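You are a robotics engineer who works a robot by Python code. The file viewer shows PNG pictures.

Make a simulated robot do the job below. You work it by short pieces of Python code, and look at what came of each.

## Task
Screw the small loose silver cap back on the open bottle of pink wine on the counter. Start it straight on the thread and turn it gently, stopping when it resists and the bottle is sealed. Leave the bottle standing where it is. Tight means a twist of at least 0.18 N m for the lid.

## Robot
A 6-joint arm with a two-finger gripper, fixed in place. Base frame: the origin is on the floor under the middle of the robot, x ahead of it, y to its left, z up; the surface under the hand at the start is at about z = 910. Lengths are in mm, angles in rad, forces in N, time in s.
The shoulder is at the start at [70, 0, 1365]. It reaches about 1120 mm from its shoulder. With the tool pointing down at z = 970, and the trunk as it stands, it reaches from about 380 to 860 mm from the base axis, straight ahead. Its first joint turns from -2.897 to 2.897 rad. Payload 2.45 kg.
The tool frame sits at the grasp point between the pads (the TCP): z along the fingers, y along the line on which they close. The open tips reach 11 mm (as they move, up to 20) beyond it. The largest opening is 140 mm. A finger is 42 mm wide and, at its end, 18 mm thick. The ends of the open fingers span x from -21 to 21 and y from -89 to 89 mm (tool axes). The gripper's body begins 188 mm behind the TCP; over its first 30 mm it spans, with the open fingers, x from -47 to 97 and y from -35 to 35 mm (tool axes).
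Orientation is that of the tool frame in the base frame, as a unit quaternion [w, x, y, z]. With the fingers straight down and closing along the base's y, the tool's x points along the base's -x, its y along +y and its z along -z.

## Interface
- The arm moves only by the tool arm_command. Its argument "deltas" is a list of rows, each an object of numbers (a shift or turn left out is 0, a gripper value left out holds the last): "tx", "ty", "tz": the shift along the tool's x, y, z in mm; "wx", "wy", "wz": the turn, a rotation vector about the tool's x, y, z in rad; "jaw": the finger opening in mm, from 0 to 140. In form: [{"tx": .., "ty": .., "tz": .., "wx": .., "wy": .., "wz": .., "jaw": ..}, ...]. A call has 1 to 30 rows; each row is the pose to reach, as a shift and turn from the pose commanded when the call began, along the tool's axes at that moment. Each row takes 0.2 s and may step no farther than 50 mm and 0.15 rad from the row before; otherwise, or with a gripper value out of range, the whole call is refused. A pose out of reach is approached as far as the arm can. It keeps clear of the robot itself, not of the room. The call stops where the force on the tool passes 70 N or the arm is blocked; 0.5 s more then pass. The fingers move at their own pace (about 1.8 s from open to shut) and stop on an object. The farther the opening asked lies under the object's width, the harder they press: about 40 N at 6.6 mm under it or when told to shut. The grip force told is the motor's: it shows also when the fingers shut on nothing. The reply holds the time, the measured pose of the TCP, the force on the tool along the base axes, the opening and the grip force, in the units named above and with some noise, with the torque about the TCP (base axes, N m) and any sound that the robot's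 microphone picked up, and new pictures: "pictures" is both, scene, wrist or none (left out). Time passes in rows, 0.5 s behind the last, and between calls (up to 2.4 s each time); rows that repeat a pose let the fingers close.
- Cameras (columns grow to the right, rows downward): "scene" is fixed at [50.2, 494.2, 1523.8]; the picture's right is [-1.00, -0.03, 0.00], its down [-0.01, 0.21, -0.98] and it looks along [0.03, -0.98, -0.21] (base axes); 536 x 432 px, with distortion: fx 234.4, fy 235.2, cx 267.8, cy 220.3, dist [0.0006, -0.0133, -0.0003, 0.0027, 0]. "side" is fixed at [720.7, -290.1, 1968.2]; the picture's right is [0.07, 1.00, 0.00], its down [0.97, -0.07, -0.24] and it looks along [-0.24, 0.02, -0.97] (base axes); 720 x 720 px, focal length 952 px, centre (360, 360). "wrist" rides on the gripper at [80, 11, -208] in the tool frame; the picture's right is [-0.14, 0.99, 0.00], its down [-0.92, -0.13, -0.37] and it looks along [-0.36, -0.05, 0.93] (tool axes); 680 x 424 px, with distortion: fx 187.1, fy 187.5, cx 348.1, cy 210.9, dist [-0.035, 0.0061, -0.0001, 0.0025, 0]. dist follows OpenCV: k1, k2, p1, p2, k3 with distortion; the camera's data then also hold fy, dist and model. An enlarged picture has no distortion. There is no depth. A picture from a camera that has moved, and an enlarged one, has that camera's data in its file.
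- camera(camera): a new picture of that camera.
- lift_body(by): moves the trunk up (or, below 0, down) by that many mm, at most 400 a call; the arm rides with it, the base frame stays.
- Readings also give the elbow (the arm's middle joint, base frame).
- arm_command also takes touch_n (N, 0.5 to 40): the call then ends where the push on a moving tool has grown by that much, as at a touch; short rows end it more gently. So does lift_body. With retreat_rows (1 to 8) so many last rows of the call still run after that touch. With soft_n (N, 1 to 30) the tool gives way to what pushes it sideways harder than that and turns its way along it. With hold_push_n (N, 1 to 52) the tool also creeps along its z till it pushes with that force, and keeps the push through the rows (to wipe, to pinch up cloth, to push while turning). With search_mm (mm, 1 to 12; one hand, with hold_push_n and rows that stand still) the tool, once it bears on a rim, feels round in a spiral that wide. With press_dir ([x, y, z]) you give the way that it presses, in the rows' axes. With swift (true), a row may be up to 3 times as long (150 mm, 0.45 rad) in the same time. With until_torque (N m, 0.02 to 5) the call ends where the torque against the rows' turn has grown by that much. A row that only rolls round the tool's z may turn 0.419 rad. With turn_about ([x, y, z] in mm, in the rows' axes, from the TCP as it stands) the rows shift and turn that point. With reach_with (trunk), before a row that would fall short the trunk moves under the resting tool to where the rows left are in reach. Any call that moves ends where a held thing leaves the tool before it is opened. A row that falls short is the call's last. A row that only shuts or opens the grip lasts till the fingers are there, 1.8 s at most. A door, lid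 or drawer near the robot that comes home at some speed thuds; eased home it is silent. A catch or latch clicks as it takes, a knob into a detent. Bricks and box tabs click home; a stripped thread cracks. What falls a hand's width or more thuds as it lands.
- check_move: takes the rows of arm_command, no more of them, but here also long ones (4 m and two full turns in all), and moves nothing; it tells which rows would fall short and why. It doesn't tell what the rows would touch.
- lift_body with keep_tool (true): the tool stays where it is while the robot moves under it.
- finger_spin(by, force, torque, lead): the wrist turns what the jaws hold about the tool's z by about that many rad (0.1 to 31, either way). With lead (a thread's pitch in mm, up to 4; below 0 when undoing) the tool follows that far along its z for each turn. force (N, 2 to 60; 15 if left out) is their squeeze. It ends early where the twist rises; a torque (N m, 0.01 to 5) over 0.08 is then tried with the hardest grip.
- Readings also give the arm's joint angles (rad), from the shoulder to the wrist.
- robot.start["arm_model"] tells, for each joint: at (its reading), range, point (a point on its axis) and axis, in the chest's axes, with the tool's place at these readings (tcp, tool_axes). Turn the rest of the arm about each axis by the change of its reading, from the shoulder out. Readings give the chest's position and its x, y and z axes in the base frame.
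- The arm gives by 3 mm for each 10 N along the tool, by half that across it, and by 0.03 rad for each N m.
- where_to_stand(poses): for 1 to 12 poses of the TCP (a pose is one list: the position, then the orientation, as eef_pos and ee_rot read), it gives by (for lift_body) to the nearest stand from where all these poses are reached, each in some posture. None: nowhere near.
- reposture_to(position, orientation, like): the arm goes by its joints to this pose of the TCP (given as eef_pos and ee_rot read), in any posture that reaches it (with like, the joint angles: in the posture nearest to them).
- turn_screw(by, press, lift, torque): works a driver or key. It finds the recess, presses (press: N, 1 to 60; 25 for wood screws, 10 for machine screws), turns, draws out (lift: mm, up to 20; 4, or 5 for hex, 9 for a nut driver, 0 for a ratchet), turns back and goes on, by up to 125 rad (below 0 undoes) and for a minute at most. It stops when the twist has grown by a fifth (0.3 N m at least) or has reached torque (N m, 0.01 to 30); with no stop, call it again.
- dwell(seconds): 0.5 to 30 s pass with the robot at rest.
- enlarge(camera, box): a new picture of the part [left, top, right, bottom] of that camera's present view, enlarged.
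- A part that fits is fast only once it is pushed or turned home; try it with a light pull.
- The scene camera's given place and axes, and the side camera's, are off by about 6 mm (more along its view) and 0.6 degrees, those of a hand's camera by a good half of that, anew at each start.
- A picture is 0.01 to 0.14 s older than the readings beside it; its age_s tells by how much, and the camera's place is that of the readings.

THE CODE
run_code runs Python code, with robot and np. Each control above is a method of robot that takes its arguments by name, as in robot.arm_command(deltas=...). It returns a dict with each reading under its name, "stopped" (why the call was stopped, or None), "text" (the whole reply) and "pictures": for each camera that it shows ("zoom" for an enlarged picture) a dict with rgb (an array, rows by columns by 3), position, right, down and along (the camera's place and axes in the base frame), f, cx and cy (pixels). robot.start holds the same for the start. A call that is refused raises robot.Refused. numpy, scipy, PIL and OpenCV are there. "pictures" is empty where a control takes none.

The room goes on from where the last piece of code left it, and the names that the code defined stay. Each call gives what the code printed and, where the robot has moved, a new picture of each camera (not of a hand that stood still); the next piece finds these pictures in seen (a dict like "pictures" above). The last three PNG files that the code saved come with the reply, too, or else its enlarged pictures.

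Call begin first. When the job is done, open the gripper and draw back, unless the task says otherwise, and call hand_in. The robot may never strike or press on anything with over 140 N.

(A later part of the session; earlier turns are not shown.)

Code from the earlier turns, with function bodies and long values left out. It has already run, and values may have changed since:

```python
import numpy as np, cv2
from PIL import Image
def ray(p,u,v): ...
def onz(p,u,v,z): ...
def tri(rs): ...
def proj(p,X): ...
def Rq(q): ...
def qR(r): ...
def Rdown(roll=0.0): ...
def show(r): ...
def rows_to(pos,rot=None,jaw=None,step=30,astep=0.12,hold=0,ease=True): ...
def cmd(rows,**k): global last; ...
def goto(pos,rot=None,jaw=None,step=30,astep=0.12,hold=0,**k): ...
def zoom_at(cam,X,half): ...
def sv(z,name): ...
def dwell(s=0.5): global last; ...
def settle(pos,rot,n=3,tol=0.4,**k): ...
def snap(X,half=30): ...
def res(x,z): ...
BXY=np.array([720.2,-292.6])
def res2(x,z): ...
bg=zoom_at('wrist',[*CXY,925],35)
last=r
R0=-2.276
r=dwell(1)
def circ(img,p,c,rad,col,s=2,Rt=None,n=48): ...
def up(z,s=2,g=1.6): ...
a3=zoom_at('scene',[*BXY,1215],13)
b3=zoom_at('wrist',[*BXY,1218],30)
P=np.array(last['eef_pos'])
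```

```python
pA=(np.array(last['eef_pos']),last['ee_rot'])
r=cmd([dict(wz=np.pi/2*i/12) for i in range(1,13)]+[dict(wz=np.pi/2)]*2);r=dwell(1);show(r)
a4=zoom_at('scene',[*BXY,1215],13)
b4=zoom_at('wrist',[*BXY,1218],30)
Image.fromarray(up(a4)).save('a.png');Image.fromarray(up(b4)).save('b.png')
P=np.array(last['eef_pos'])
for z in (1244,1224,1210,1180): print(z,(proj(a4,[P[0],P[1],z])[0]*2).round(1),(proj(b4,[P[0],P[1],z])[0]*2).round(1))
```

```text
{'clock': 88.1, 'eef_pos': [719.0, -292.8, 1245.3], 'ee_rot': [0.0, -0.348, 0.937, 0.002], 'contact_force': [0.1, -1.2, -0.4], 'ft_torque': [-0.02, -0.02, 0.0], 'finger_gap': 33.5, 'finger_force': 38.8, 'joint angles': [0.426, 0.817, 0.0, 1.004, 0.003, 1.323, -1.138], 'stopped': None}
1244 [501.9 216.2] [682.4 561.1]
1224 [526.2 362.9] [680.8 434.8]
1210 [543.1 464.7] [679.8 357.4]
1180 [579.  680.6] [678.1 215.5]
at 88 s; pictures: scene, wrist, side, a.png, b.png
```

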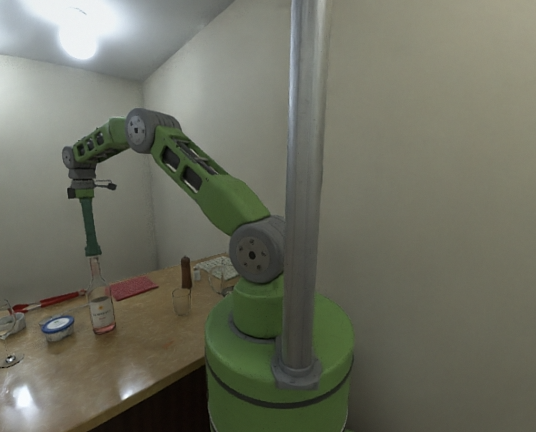

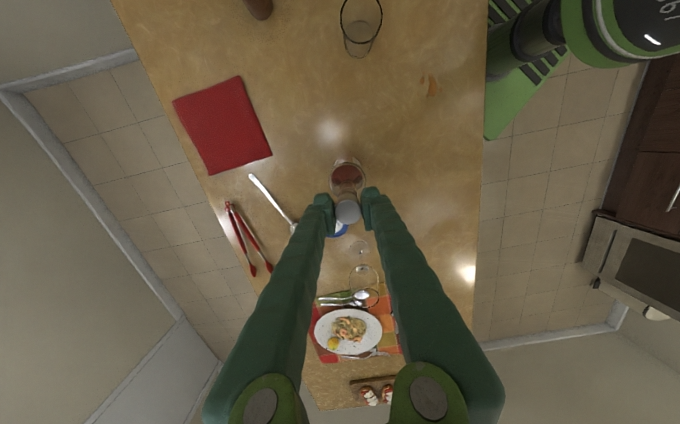

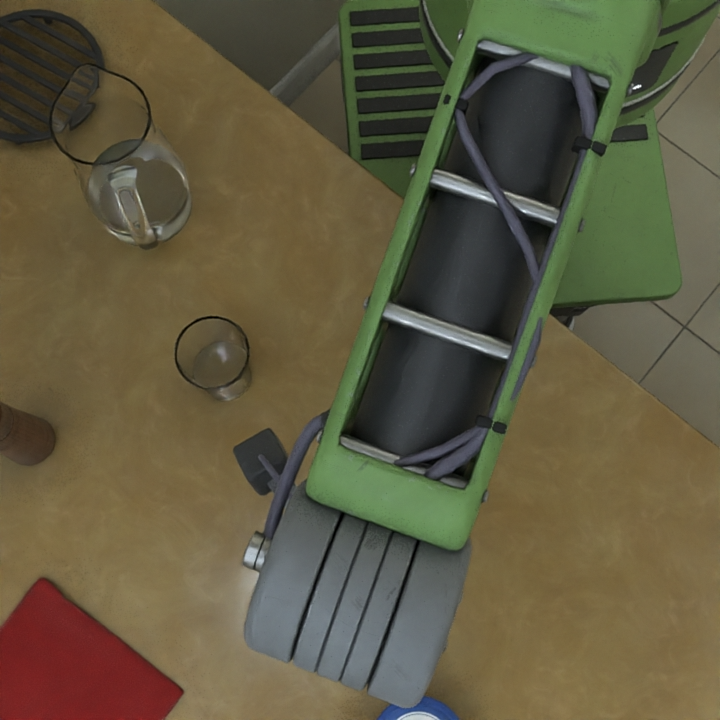

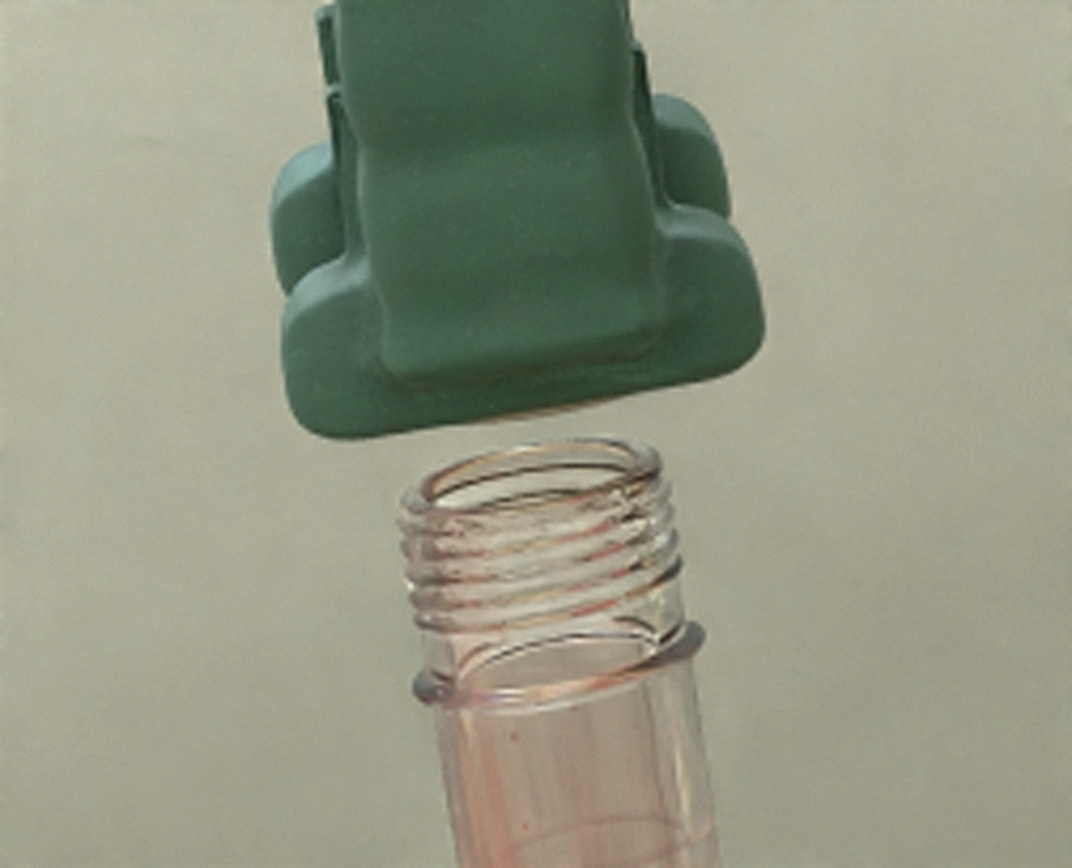

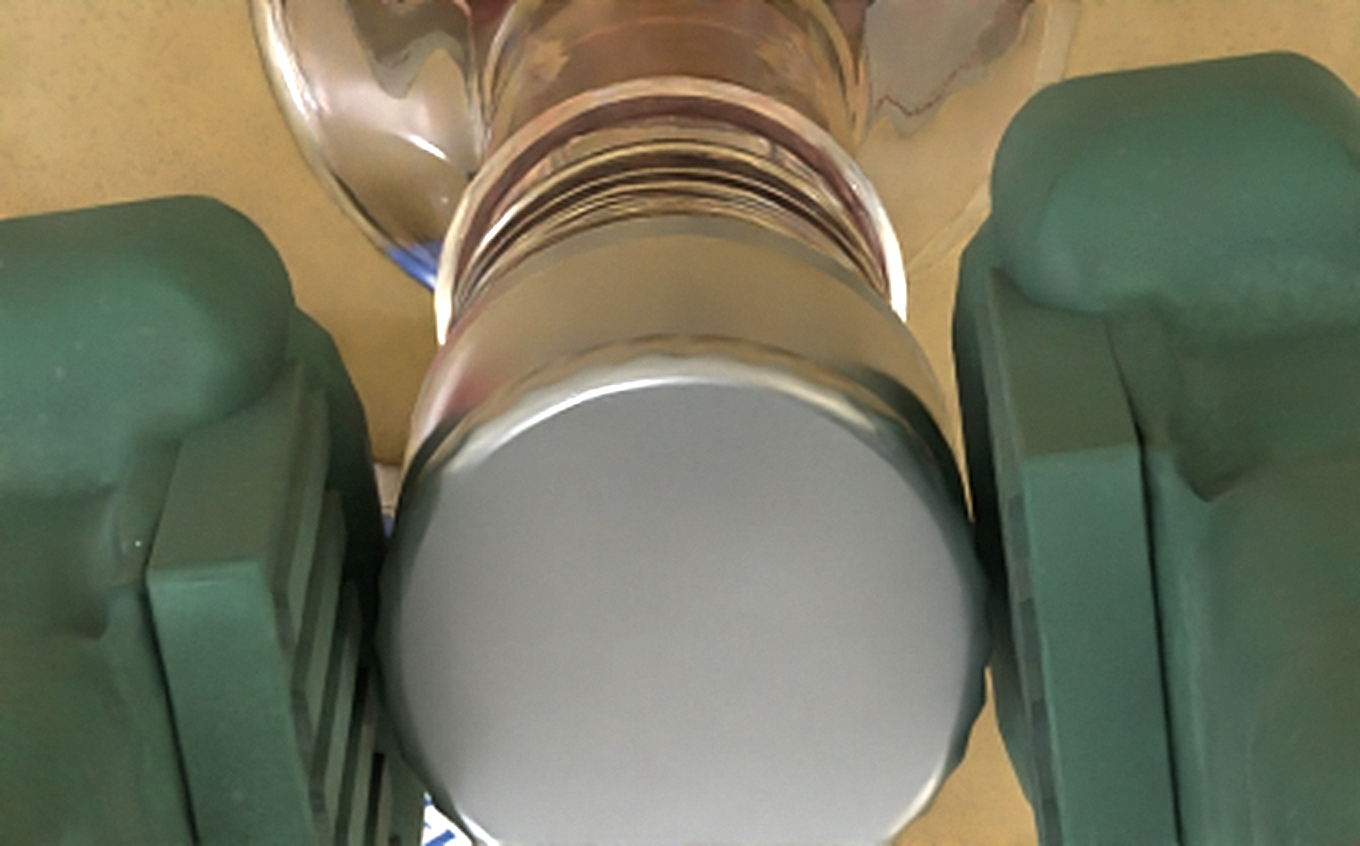

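```python
BXY=np.array([719.6,-293.2])
LBOX=[78,292,128,338]
lab0=robot.enlarge(camera='scene',box=LBOX)['pictures']['zoom']
r=cmd([dict(wz=-np.pi/2*i/12) for i in range(1,13)]+[dict(wz=-np.pi/2)]*2);r=dwell(1);show(r)
def err(pos,rot): print('err',np.round(np.array(last['eef_pos'])-pos,1),np.round((Rq(last['ee_rot'])*rot.inv()).as_rotvec(),4))
r=goto([*BXY,1234],Rdown(R0),step=2,hold=2,touch_n=3);r=dwell(1.5);show(r);err([*BXY,1234],Rdown(R0))
a4=zoom_at('scene',[*BXY,1215],13)
b4=zoom_at('wrist',[*BXY,1218],30)
sv(lab0,'lab0.png')
Image.fromarray(up(a4)).save('a.png');Image.fromarray(up(b4)).save('b.png')
```

```text
{'clock': 92.1, 'eef_pos': [719.9, -292.3, 1244.7], 'ee_rot': [0.0, 0.908, -0.42, -0.002], 'contact_force': [-0.2, -0.5, -0.7], 'ft_torque': [-0.01, 0.0, 0.03], 'finger_gap': 33.5, 'finger_force': 38.5, 'joint angles': [0.424, 0.822, 0.0, 0.997, 0.0, 1.328, -2.697], 'stopped': None}
{'clock': 95.4, 'eef_pos': [719.6, -293.6, 1234.2], 'ee_rot': [0.0, 0.909, -0.417, -0.002], 'contact_force': [-0.4, -0.8, -0.7], 'ft_torque': [0.02, 0.0, 0.01], 'finger_gap': 33.5, 'finger_force': 38.1, 'joint angles': [0.424, 0.826, 0.0, 1.014, 0.0, 1.306, -2.707], 'stopped': None}
err [ 0.  -0.4  0.2] [0.0017 0.0036 0.0054]
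at 95 s; pictures: scene, wrist, side, lab0.png, a.png, b.png
```

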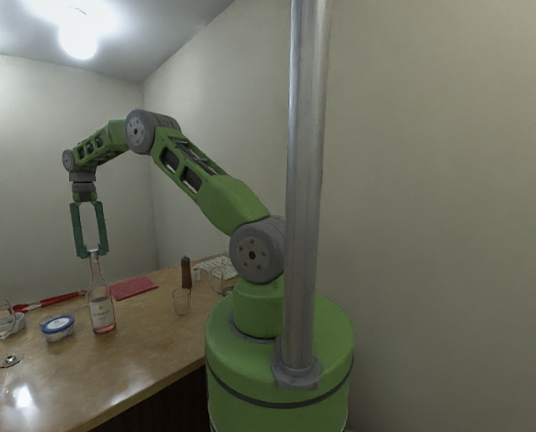

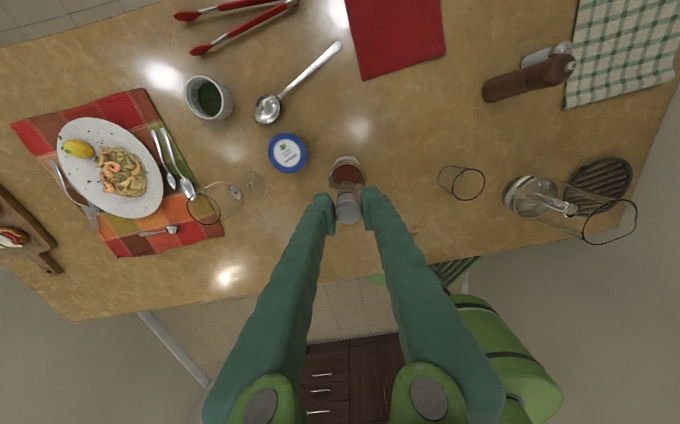

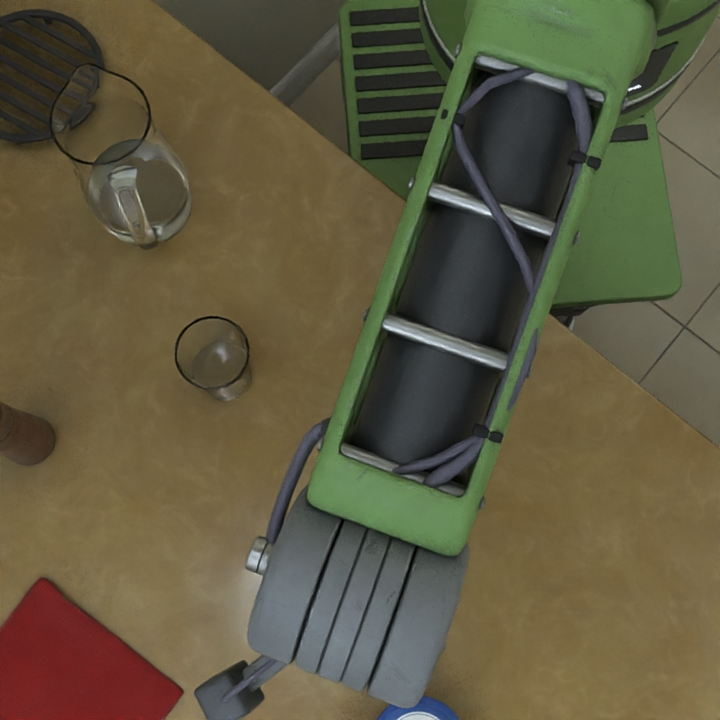

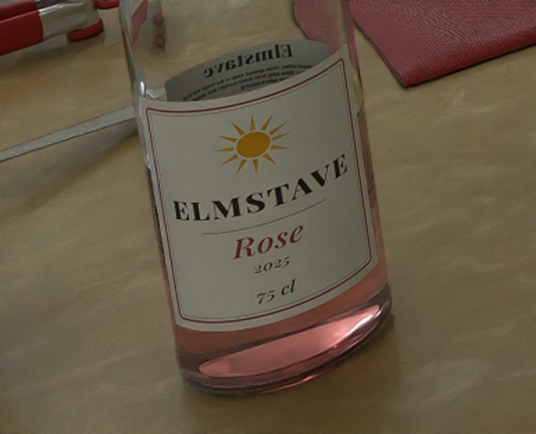

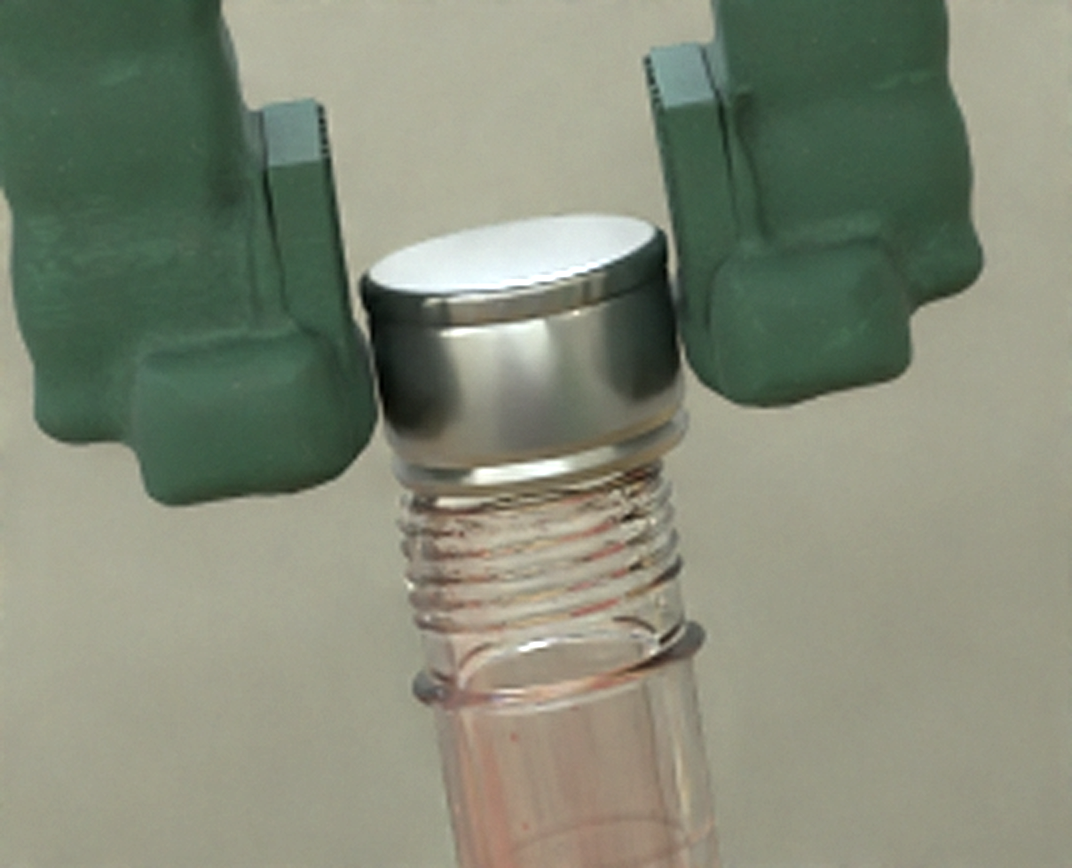

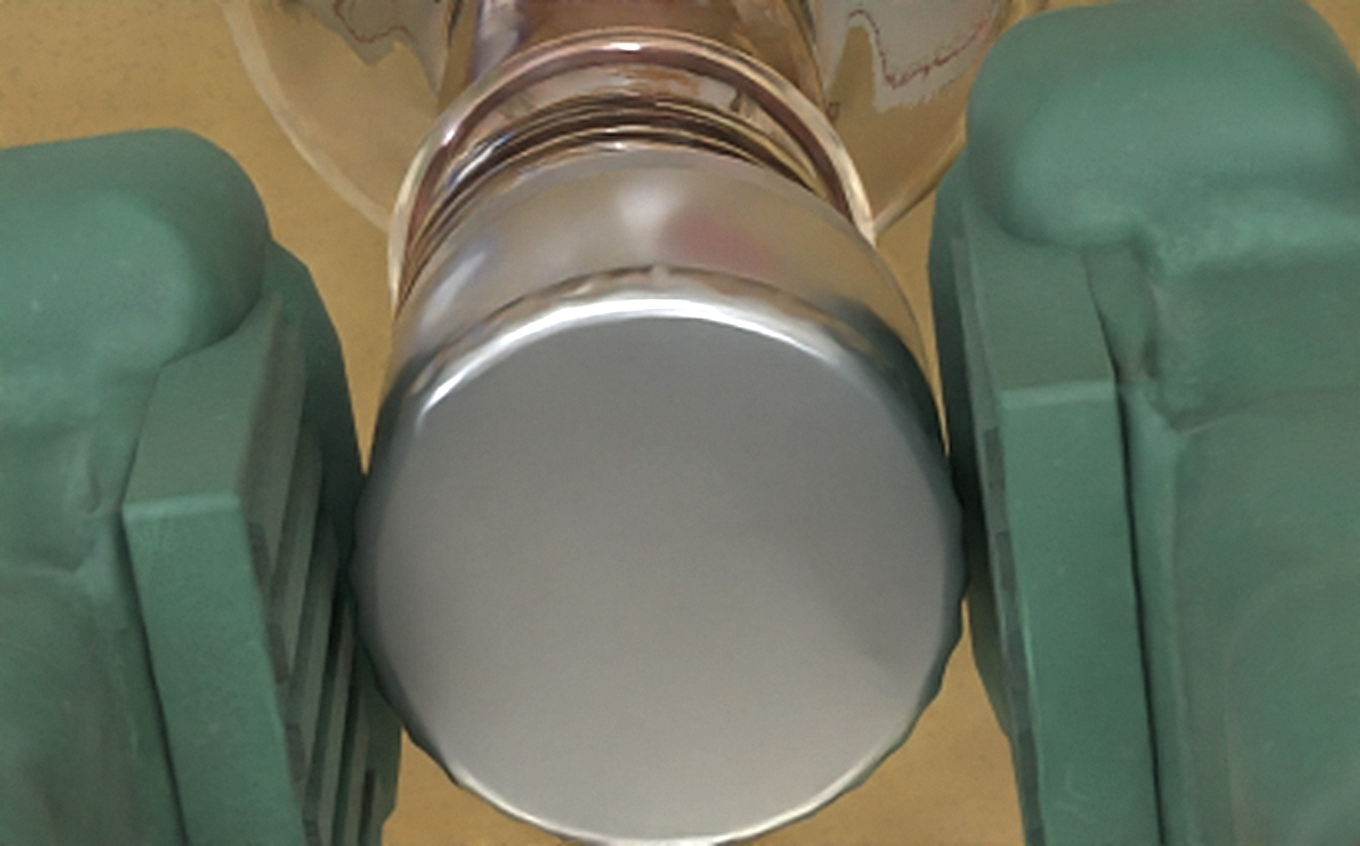

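```python
WBOX=b4['box'];SBOX=a4['box']
def look():
    global a4,b4
    a4=robot.enlarge(camera='scene',box=SBOX)['pictures']['zoom']
    b4=robot.enlarge(camera='wrist',box=WBOX)['pictures']['zoom']
    Image.fromarray(up(a4)).save('a.png');Image.fromarray(up(b4)).save('b.png')
r=cmd([dict(ty=-0.5,tz=0.5),dict(ty=-1.0,tz=1),dict(ty=-1.0,tz=1)],touch_n=3);show(r);r=dwell(1.5);show(r)
look()
```

```text
{'clock': 96.2, 'eef_pos': [719.9, -293.4, 1234.0], 'ee_rot': [0.0, 0.909, -0.417, -0.002], 'contact_force': [0.2, 0.3, -0.1], 'ft_torque': [-0.04, 0.02, 0.01], 'finger_gap': 33.5, 'finger_force': 39.0, 'joint angles': [0.424, 0.829, 0.0, 1.011, 0.0, 1.307, -2.705], 'stopped': None}
{'clock': 97.7, 'eef_pos': [719.8, -293.3, 1233.9], 'ee_rot': [0.0, 0.909, -0.417, -0.002], 'contact_force': [0.3, -0.7, -0.3], 'ft_torque': [0.01, -0.02, 0.0], 'finger_gap': 33.5, 'finger_force': 38.6, 'joint angles': [0.424, 0.829, 0.0, 1.011, 0.0, 1.306, -2.705], 'stopped': None}
at 98 s; pictures: scene, wrist, side, a.png, b.png
```

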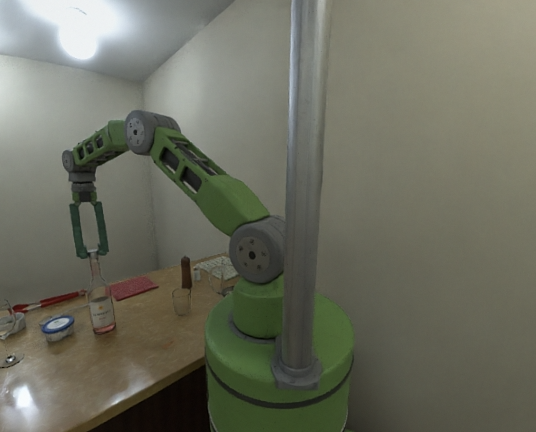

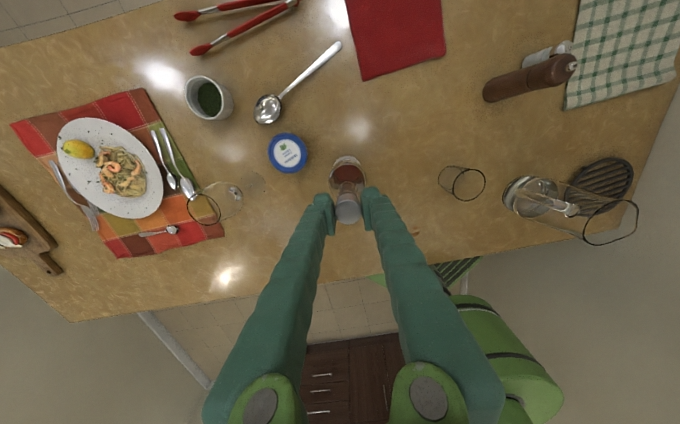

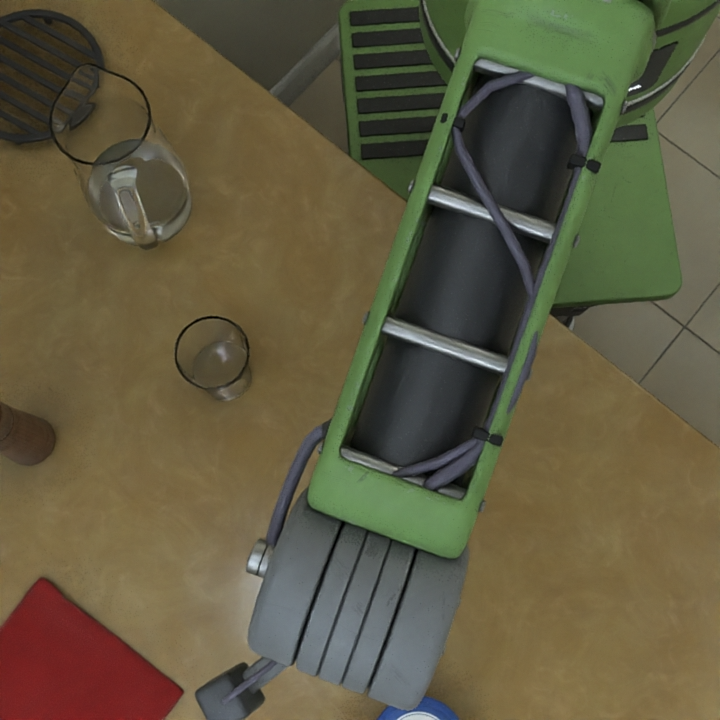

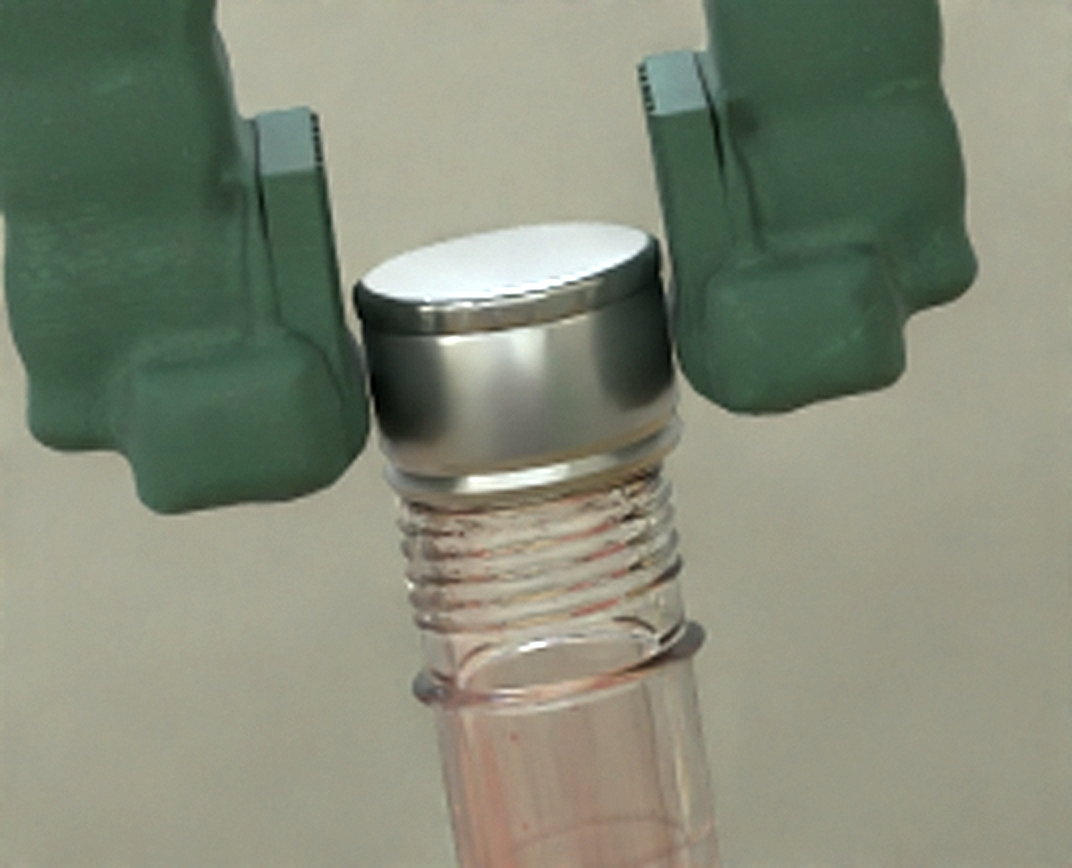

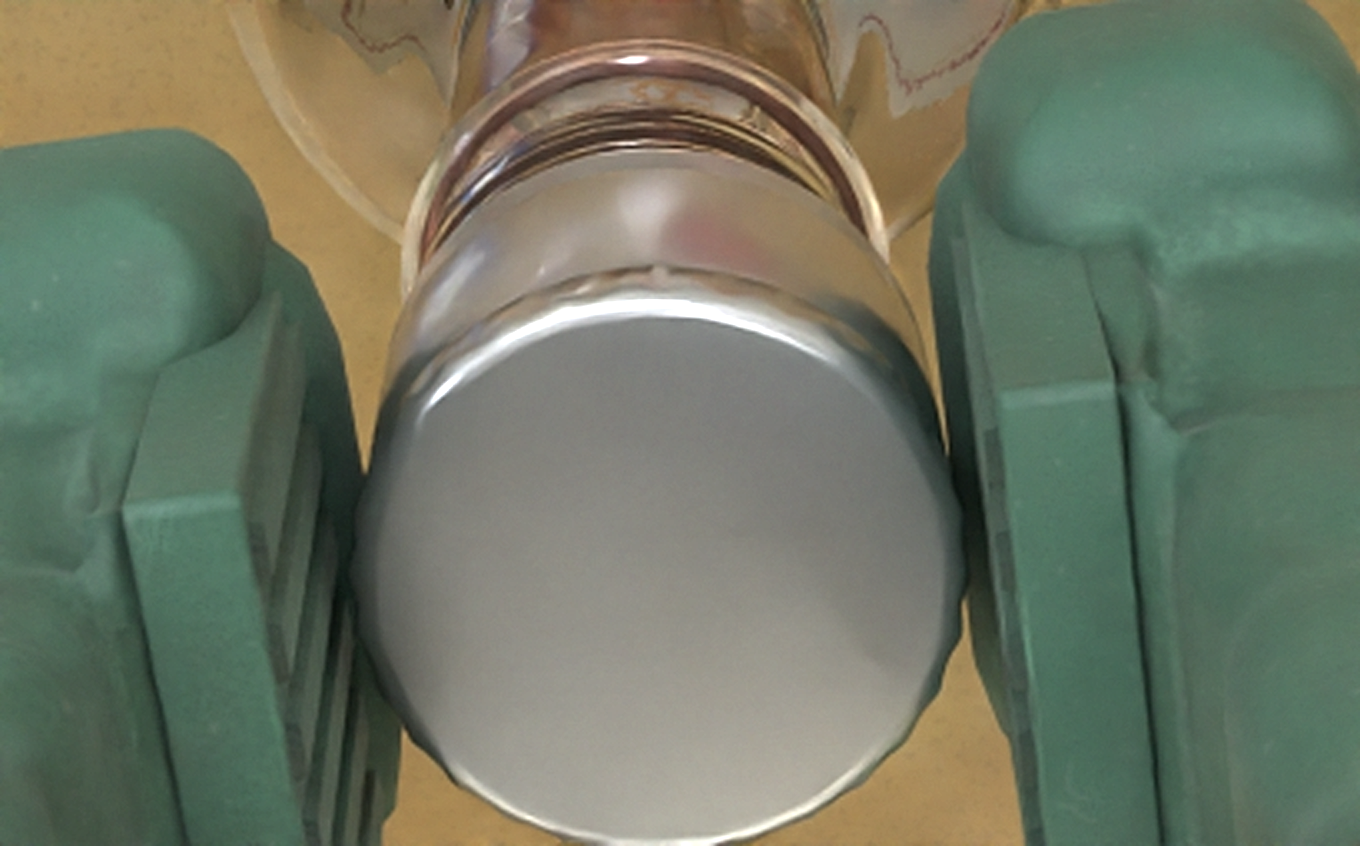

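```python
r=cmd([dict(tx=-0.3,ty=-0.5,tz=1.0*i) for i in range(1,11)],touch_n=3);show(r);r=dwell(1);show(r)
look()
```

```text
{'clock': 99.7, 'eef_pos': [721.2, -290.8, 1229.3], 'ee_rot': [0.0, 0.909, -0.417, -0.002], 'contact_force': [0.4, 0.4, 0.1], 'ft_torque': [0.03, 0.02, -0.03], 'finger_gap': 33.5, 'finger_force': 38.2, 'joint angles': [0.422, 0.833, 0.0, 1.018, 0.0, 1.297, -2.704], 'stopped': "stopped in row 7: the force on the tool changed by as much as was asked; the commanded pose now lies on the row's line, as far along as the tool got"}
{'clock': 100.7, 'eef_pos': [721.3, -290.8, 1229.3], 'ee_rot': [0.0, 0.909, -0.417, -0.002], 'contact_force': [-0.4, -0.4, -0.8], 'ft_torque': [-0.03, -0.03, -0.01], 'finger_gap': 33.5, 'finger_force': 38.3, 'joint angles': [0.422, 0.833, 0.0, 1.018, 0.0, 1.297, -2.704], 'stopped': None}
at 101 s; pictures: scene, wrist, side, a.png, b.png
```

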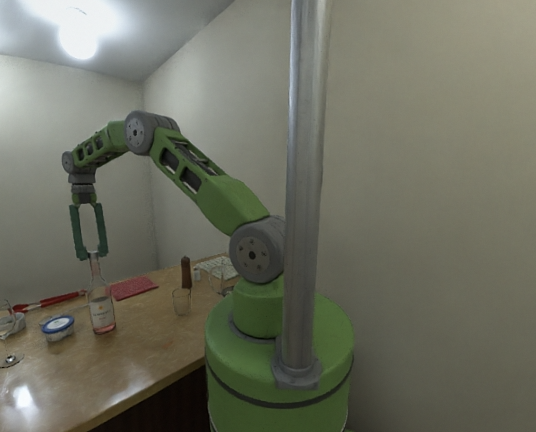

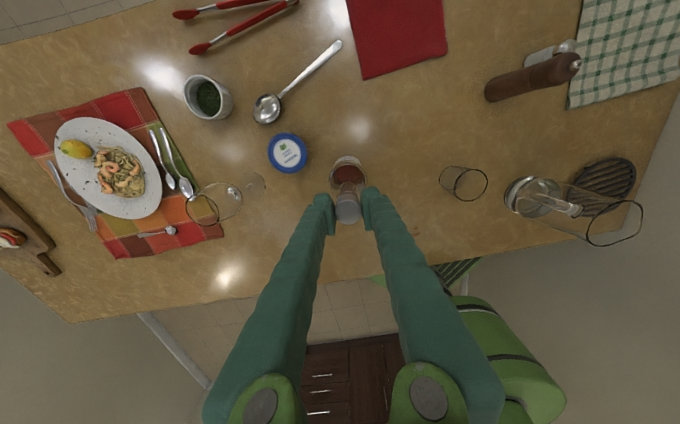

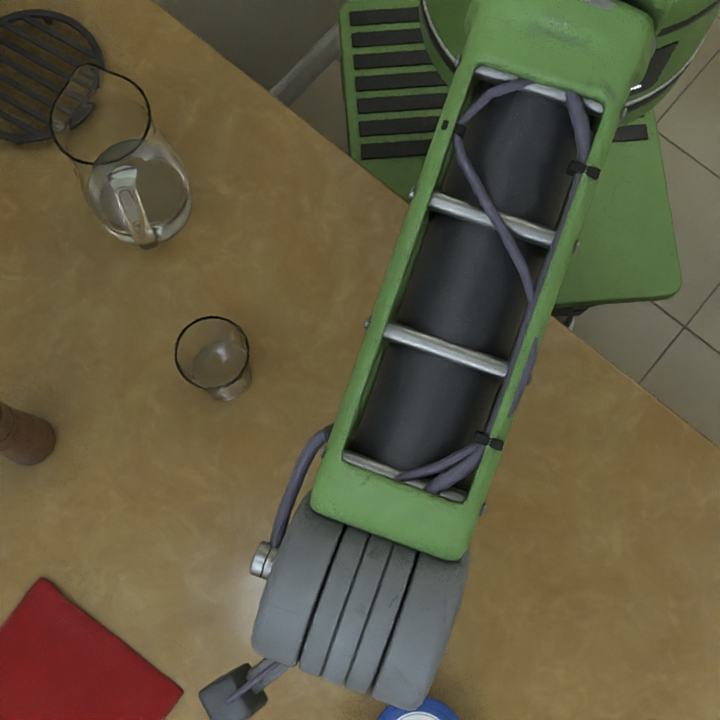

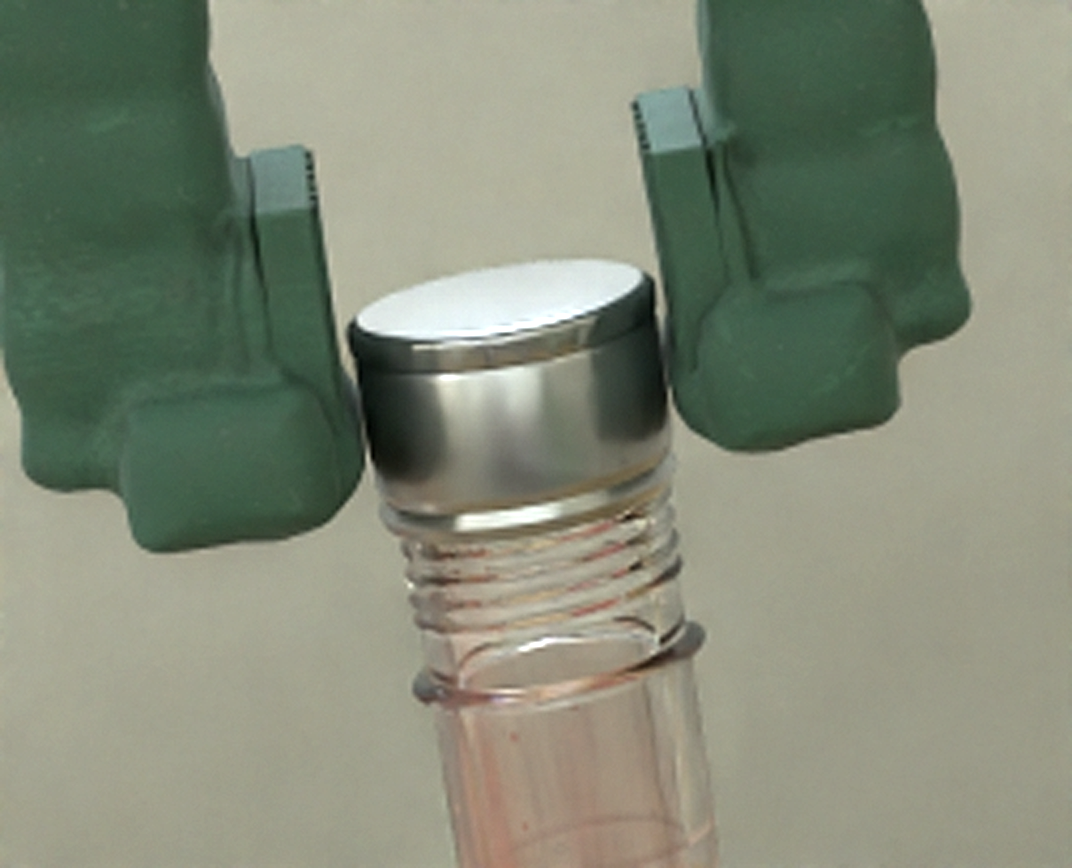

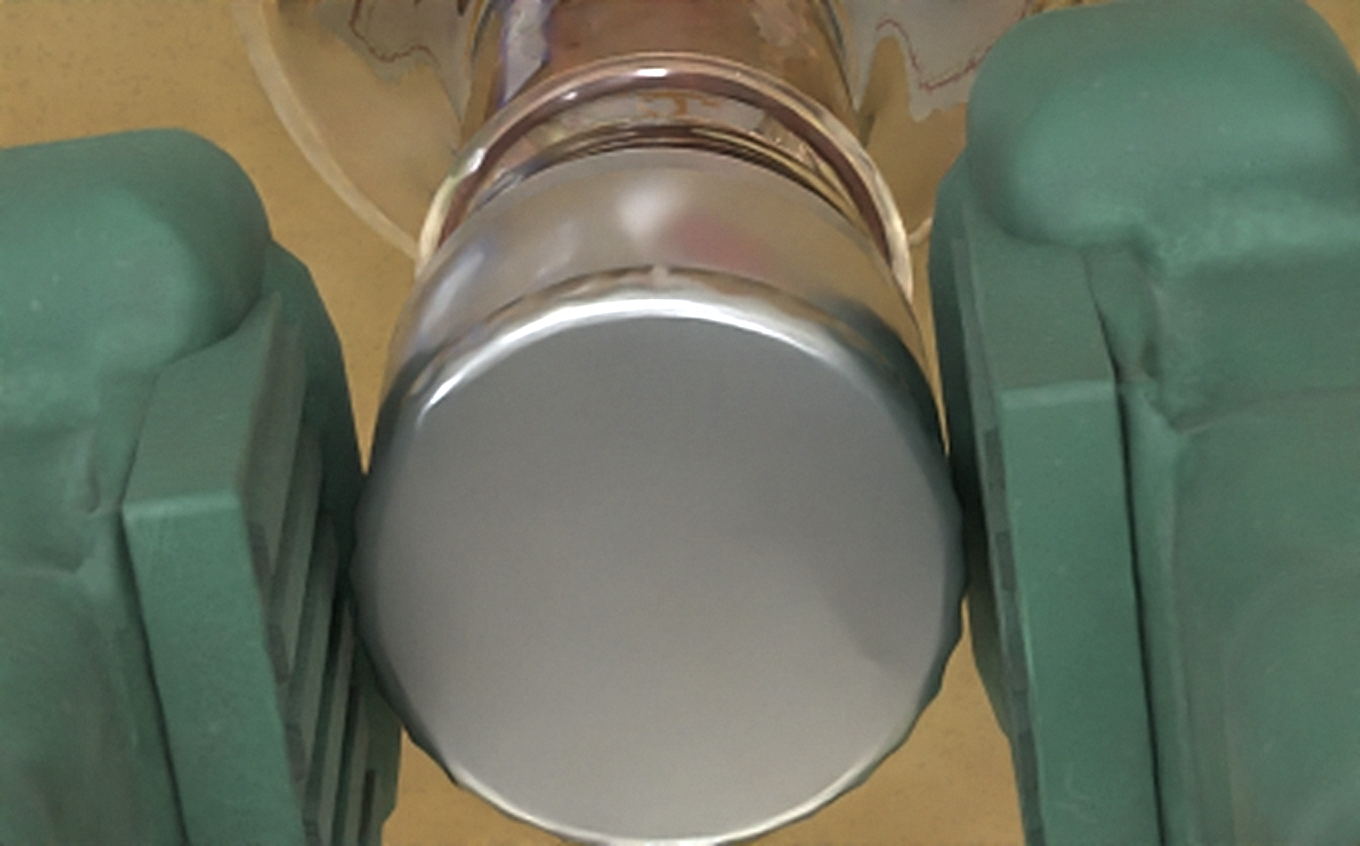

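```python
r=cmd([dict(ty=0.5)]*3);show(r)
r=cmd([dict(tz=0.5*i) for i in range(1,17)],touch_n=3);show(r);r=dwell(1);show(r)
look()
```

```text
{'clock': 101.3, 'eef_pos': [718.5, -291.7, 1228.6], 'ee_rot': [0.0, 0.909, -0.417, -0.002], 'contact_force': [0.5, 0.5, -0.3], 'ft_torque': [0.01, -0.02, 0.02], 'finger_gap': 33.5, 'finger_force': 38.7, 'joint angles': [0.424, 0.831, 0.0, 1.021, 0.002, 1.295, -2.707], 'stopped': None}
{'clock': 104.7, 'eef_pos': [718.1, -291.1, 1219.9], 'ee_rot': [0.0, 0.909, -0.417, -0.002], 'contact_force': [0.0, -0.6, 0.2], 'ft_torque': [0.02, -0.01, 0.01], 'finger_gap': 33.5, 'finger_force': 38.3, 'joint angles': [0.422, 0.834, 0.0, 1.035, 0.0, 1.278, -2.705], 'stopped': None}
{'clock': 105.7, 'eef_pos': [718.0, -291.1, 1220.1], 'ee_rot': [0.0, 0.909, -0.417, -0.002], 'contact_force': [-0.3, -0.8, -1.1], 'ft_torque': [-0.02, 0.03, -0.02], 'finger_gap': 33.5, 'finger_force': 38.3, 'joint angles': [0.422, 0.833, 0.0, 1.037, 0.0, 1.276, -2.705], 'stopped': None}
at 106 s; pictures: scene, wrist, side, a.png, b.png
```

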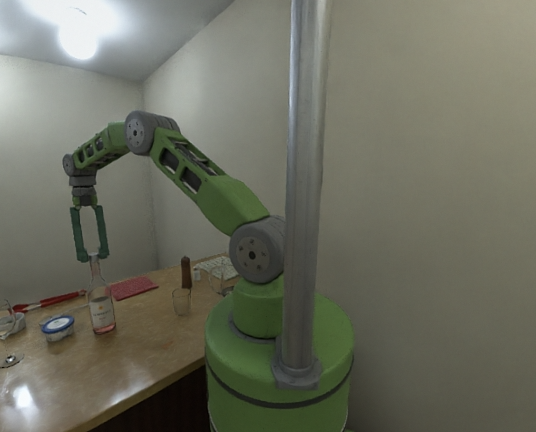

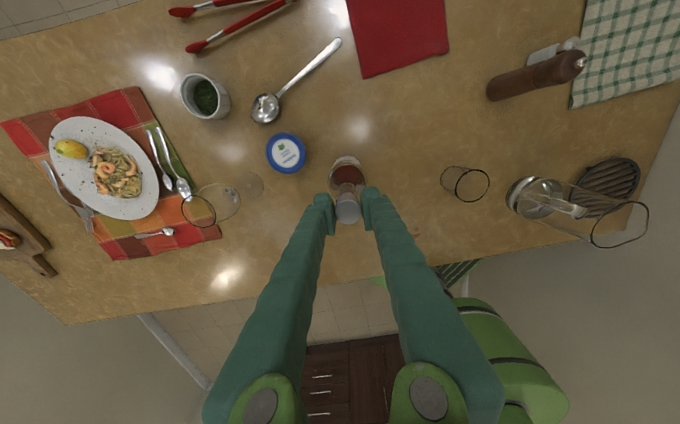

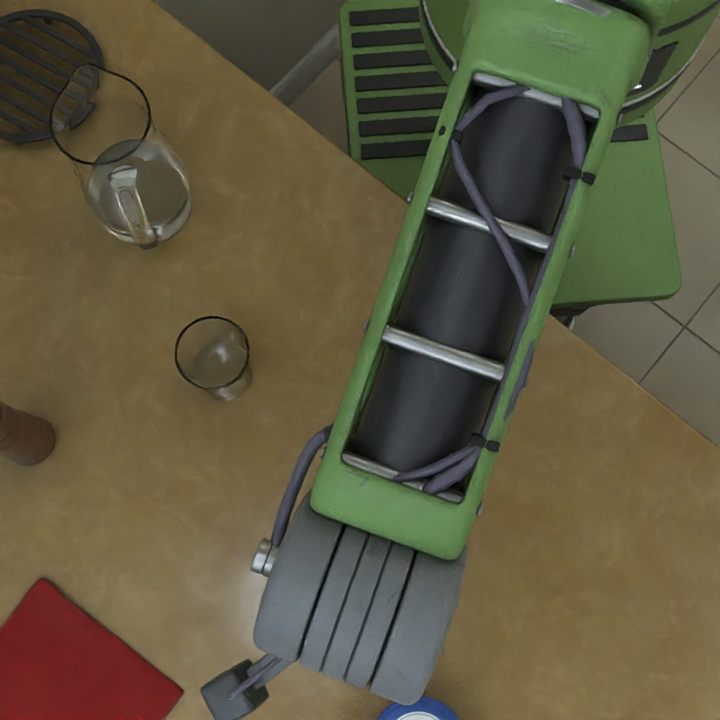

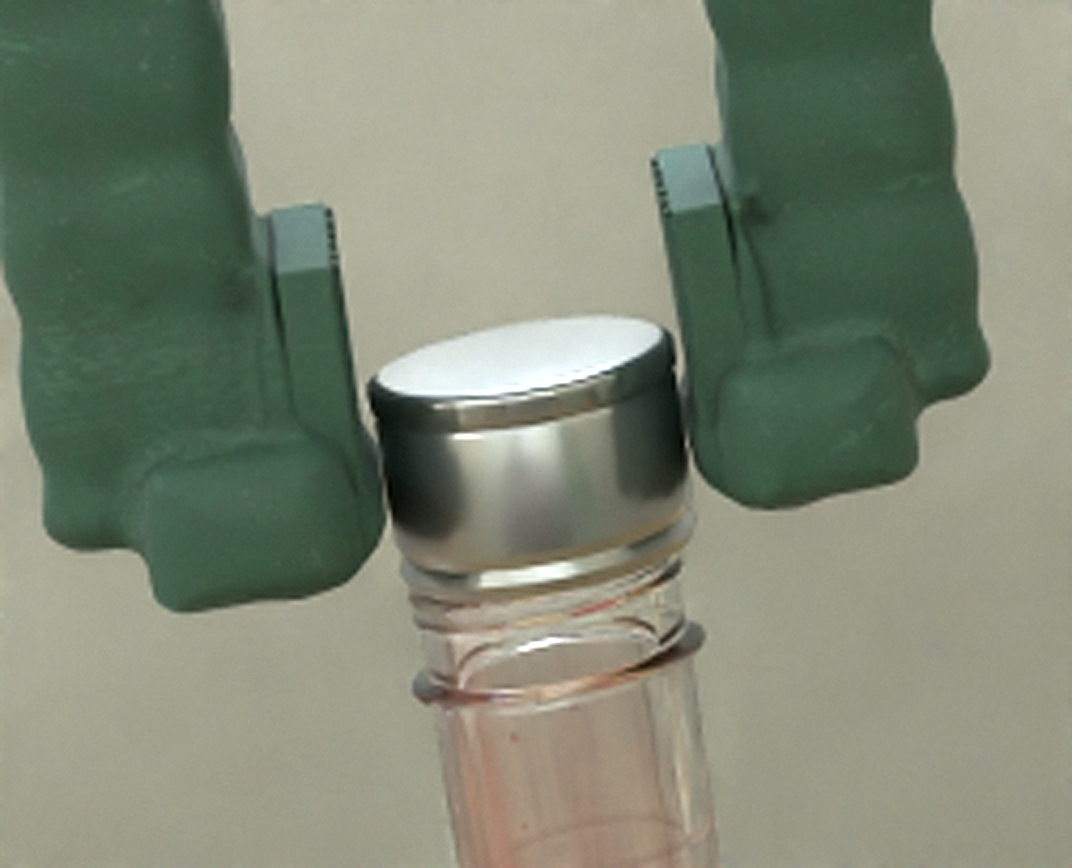

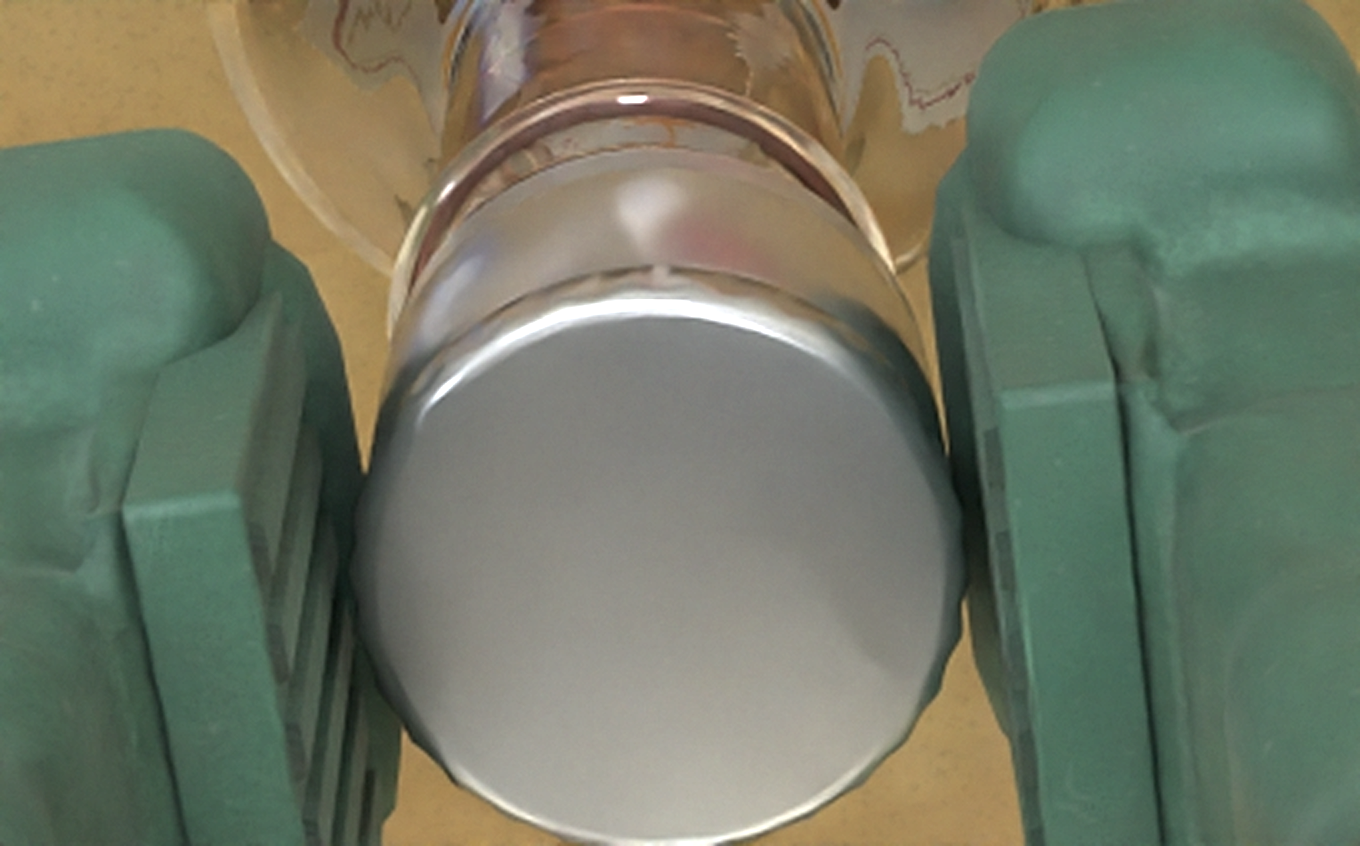

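```python
r=cmd([dict(ty=-0.3,tz=0.5*i) for i in range(1,29)],touch_n=4);show(r);print(r['text']);r=dwell(1);show(r)
look()
```

```text
{'clock': 109.9, 'eef_pos': [719.2, -293.5, 1210.5], 'ee_rot': [-0.002, 0.909, -0.416, 0.0], 'contact_force': [-0.3, 0.5, -0.6], 'ft_torque': [0.0, 0.04, 0.03], 'finger_gap': 33.5, 'finger_force': 38.3, 'joint angles': [0.424, 0.833, 0.0, 1.061, 0.003, 1.244, -2.707], 'stopped': "stopped in row 18: the force on the tool changed by as much as was asked; the commanded pose now lies on the row's line, as far along as the tool got"}
clock: 109.9
eef_pos: [719.2, -293.5, 1210.5]
ee_rot: [-0.002, 0.909, -0.416, 0.0]
contact_force: [-0.3, 0.5, -0.6]
ft_torque: [0.0, 0.04, 0.03]
finger_gap: 33.5
finger_force: 38.3
joint angles: [0.424, 0.833, 0.0, 1.061, 0.003, 1.244, -2.707]
elbow: [374.2, -140.7, 1614.4]
joints allow a turn about the tool's z of: [5.585, -0.175]
trunk travel left (down, up): [-175.0, 55.0]
chest position: [39.9, 0.3, 1364.7]
chest axes: [[1.0, 0.0, -0.0001], [0.0, 1.0, 0.0], [0.0001, 0.0, 1.0]]
stopped in row 18: the force on the tool changed by as much as was asked; the commanded pose now lies on the row's line, as far along as the tool got
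{'clock': 110.9, 'eef_pos': [719.1, -293.6, 1210.5], 'ee_rot': [-0.001, 0.909, -0.416, 0.001], 'contact_force': [1.6, 0.5, -0.1], 'ft_torque': [0.01, 0.01, -0.02], 'finger_gap': 33.5, 'finger_force': 38.1, 'joint angles': [0.424, 0.833, 0.0, 1.063, 0.003, 1.244, -2.707], 'stopped': None}
at 111 s; pictures: scene, wrist, side, a.png, b.png
```

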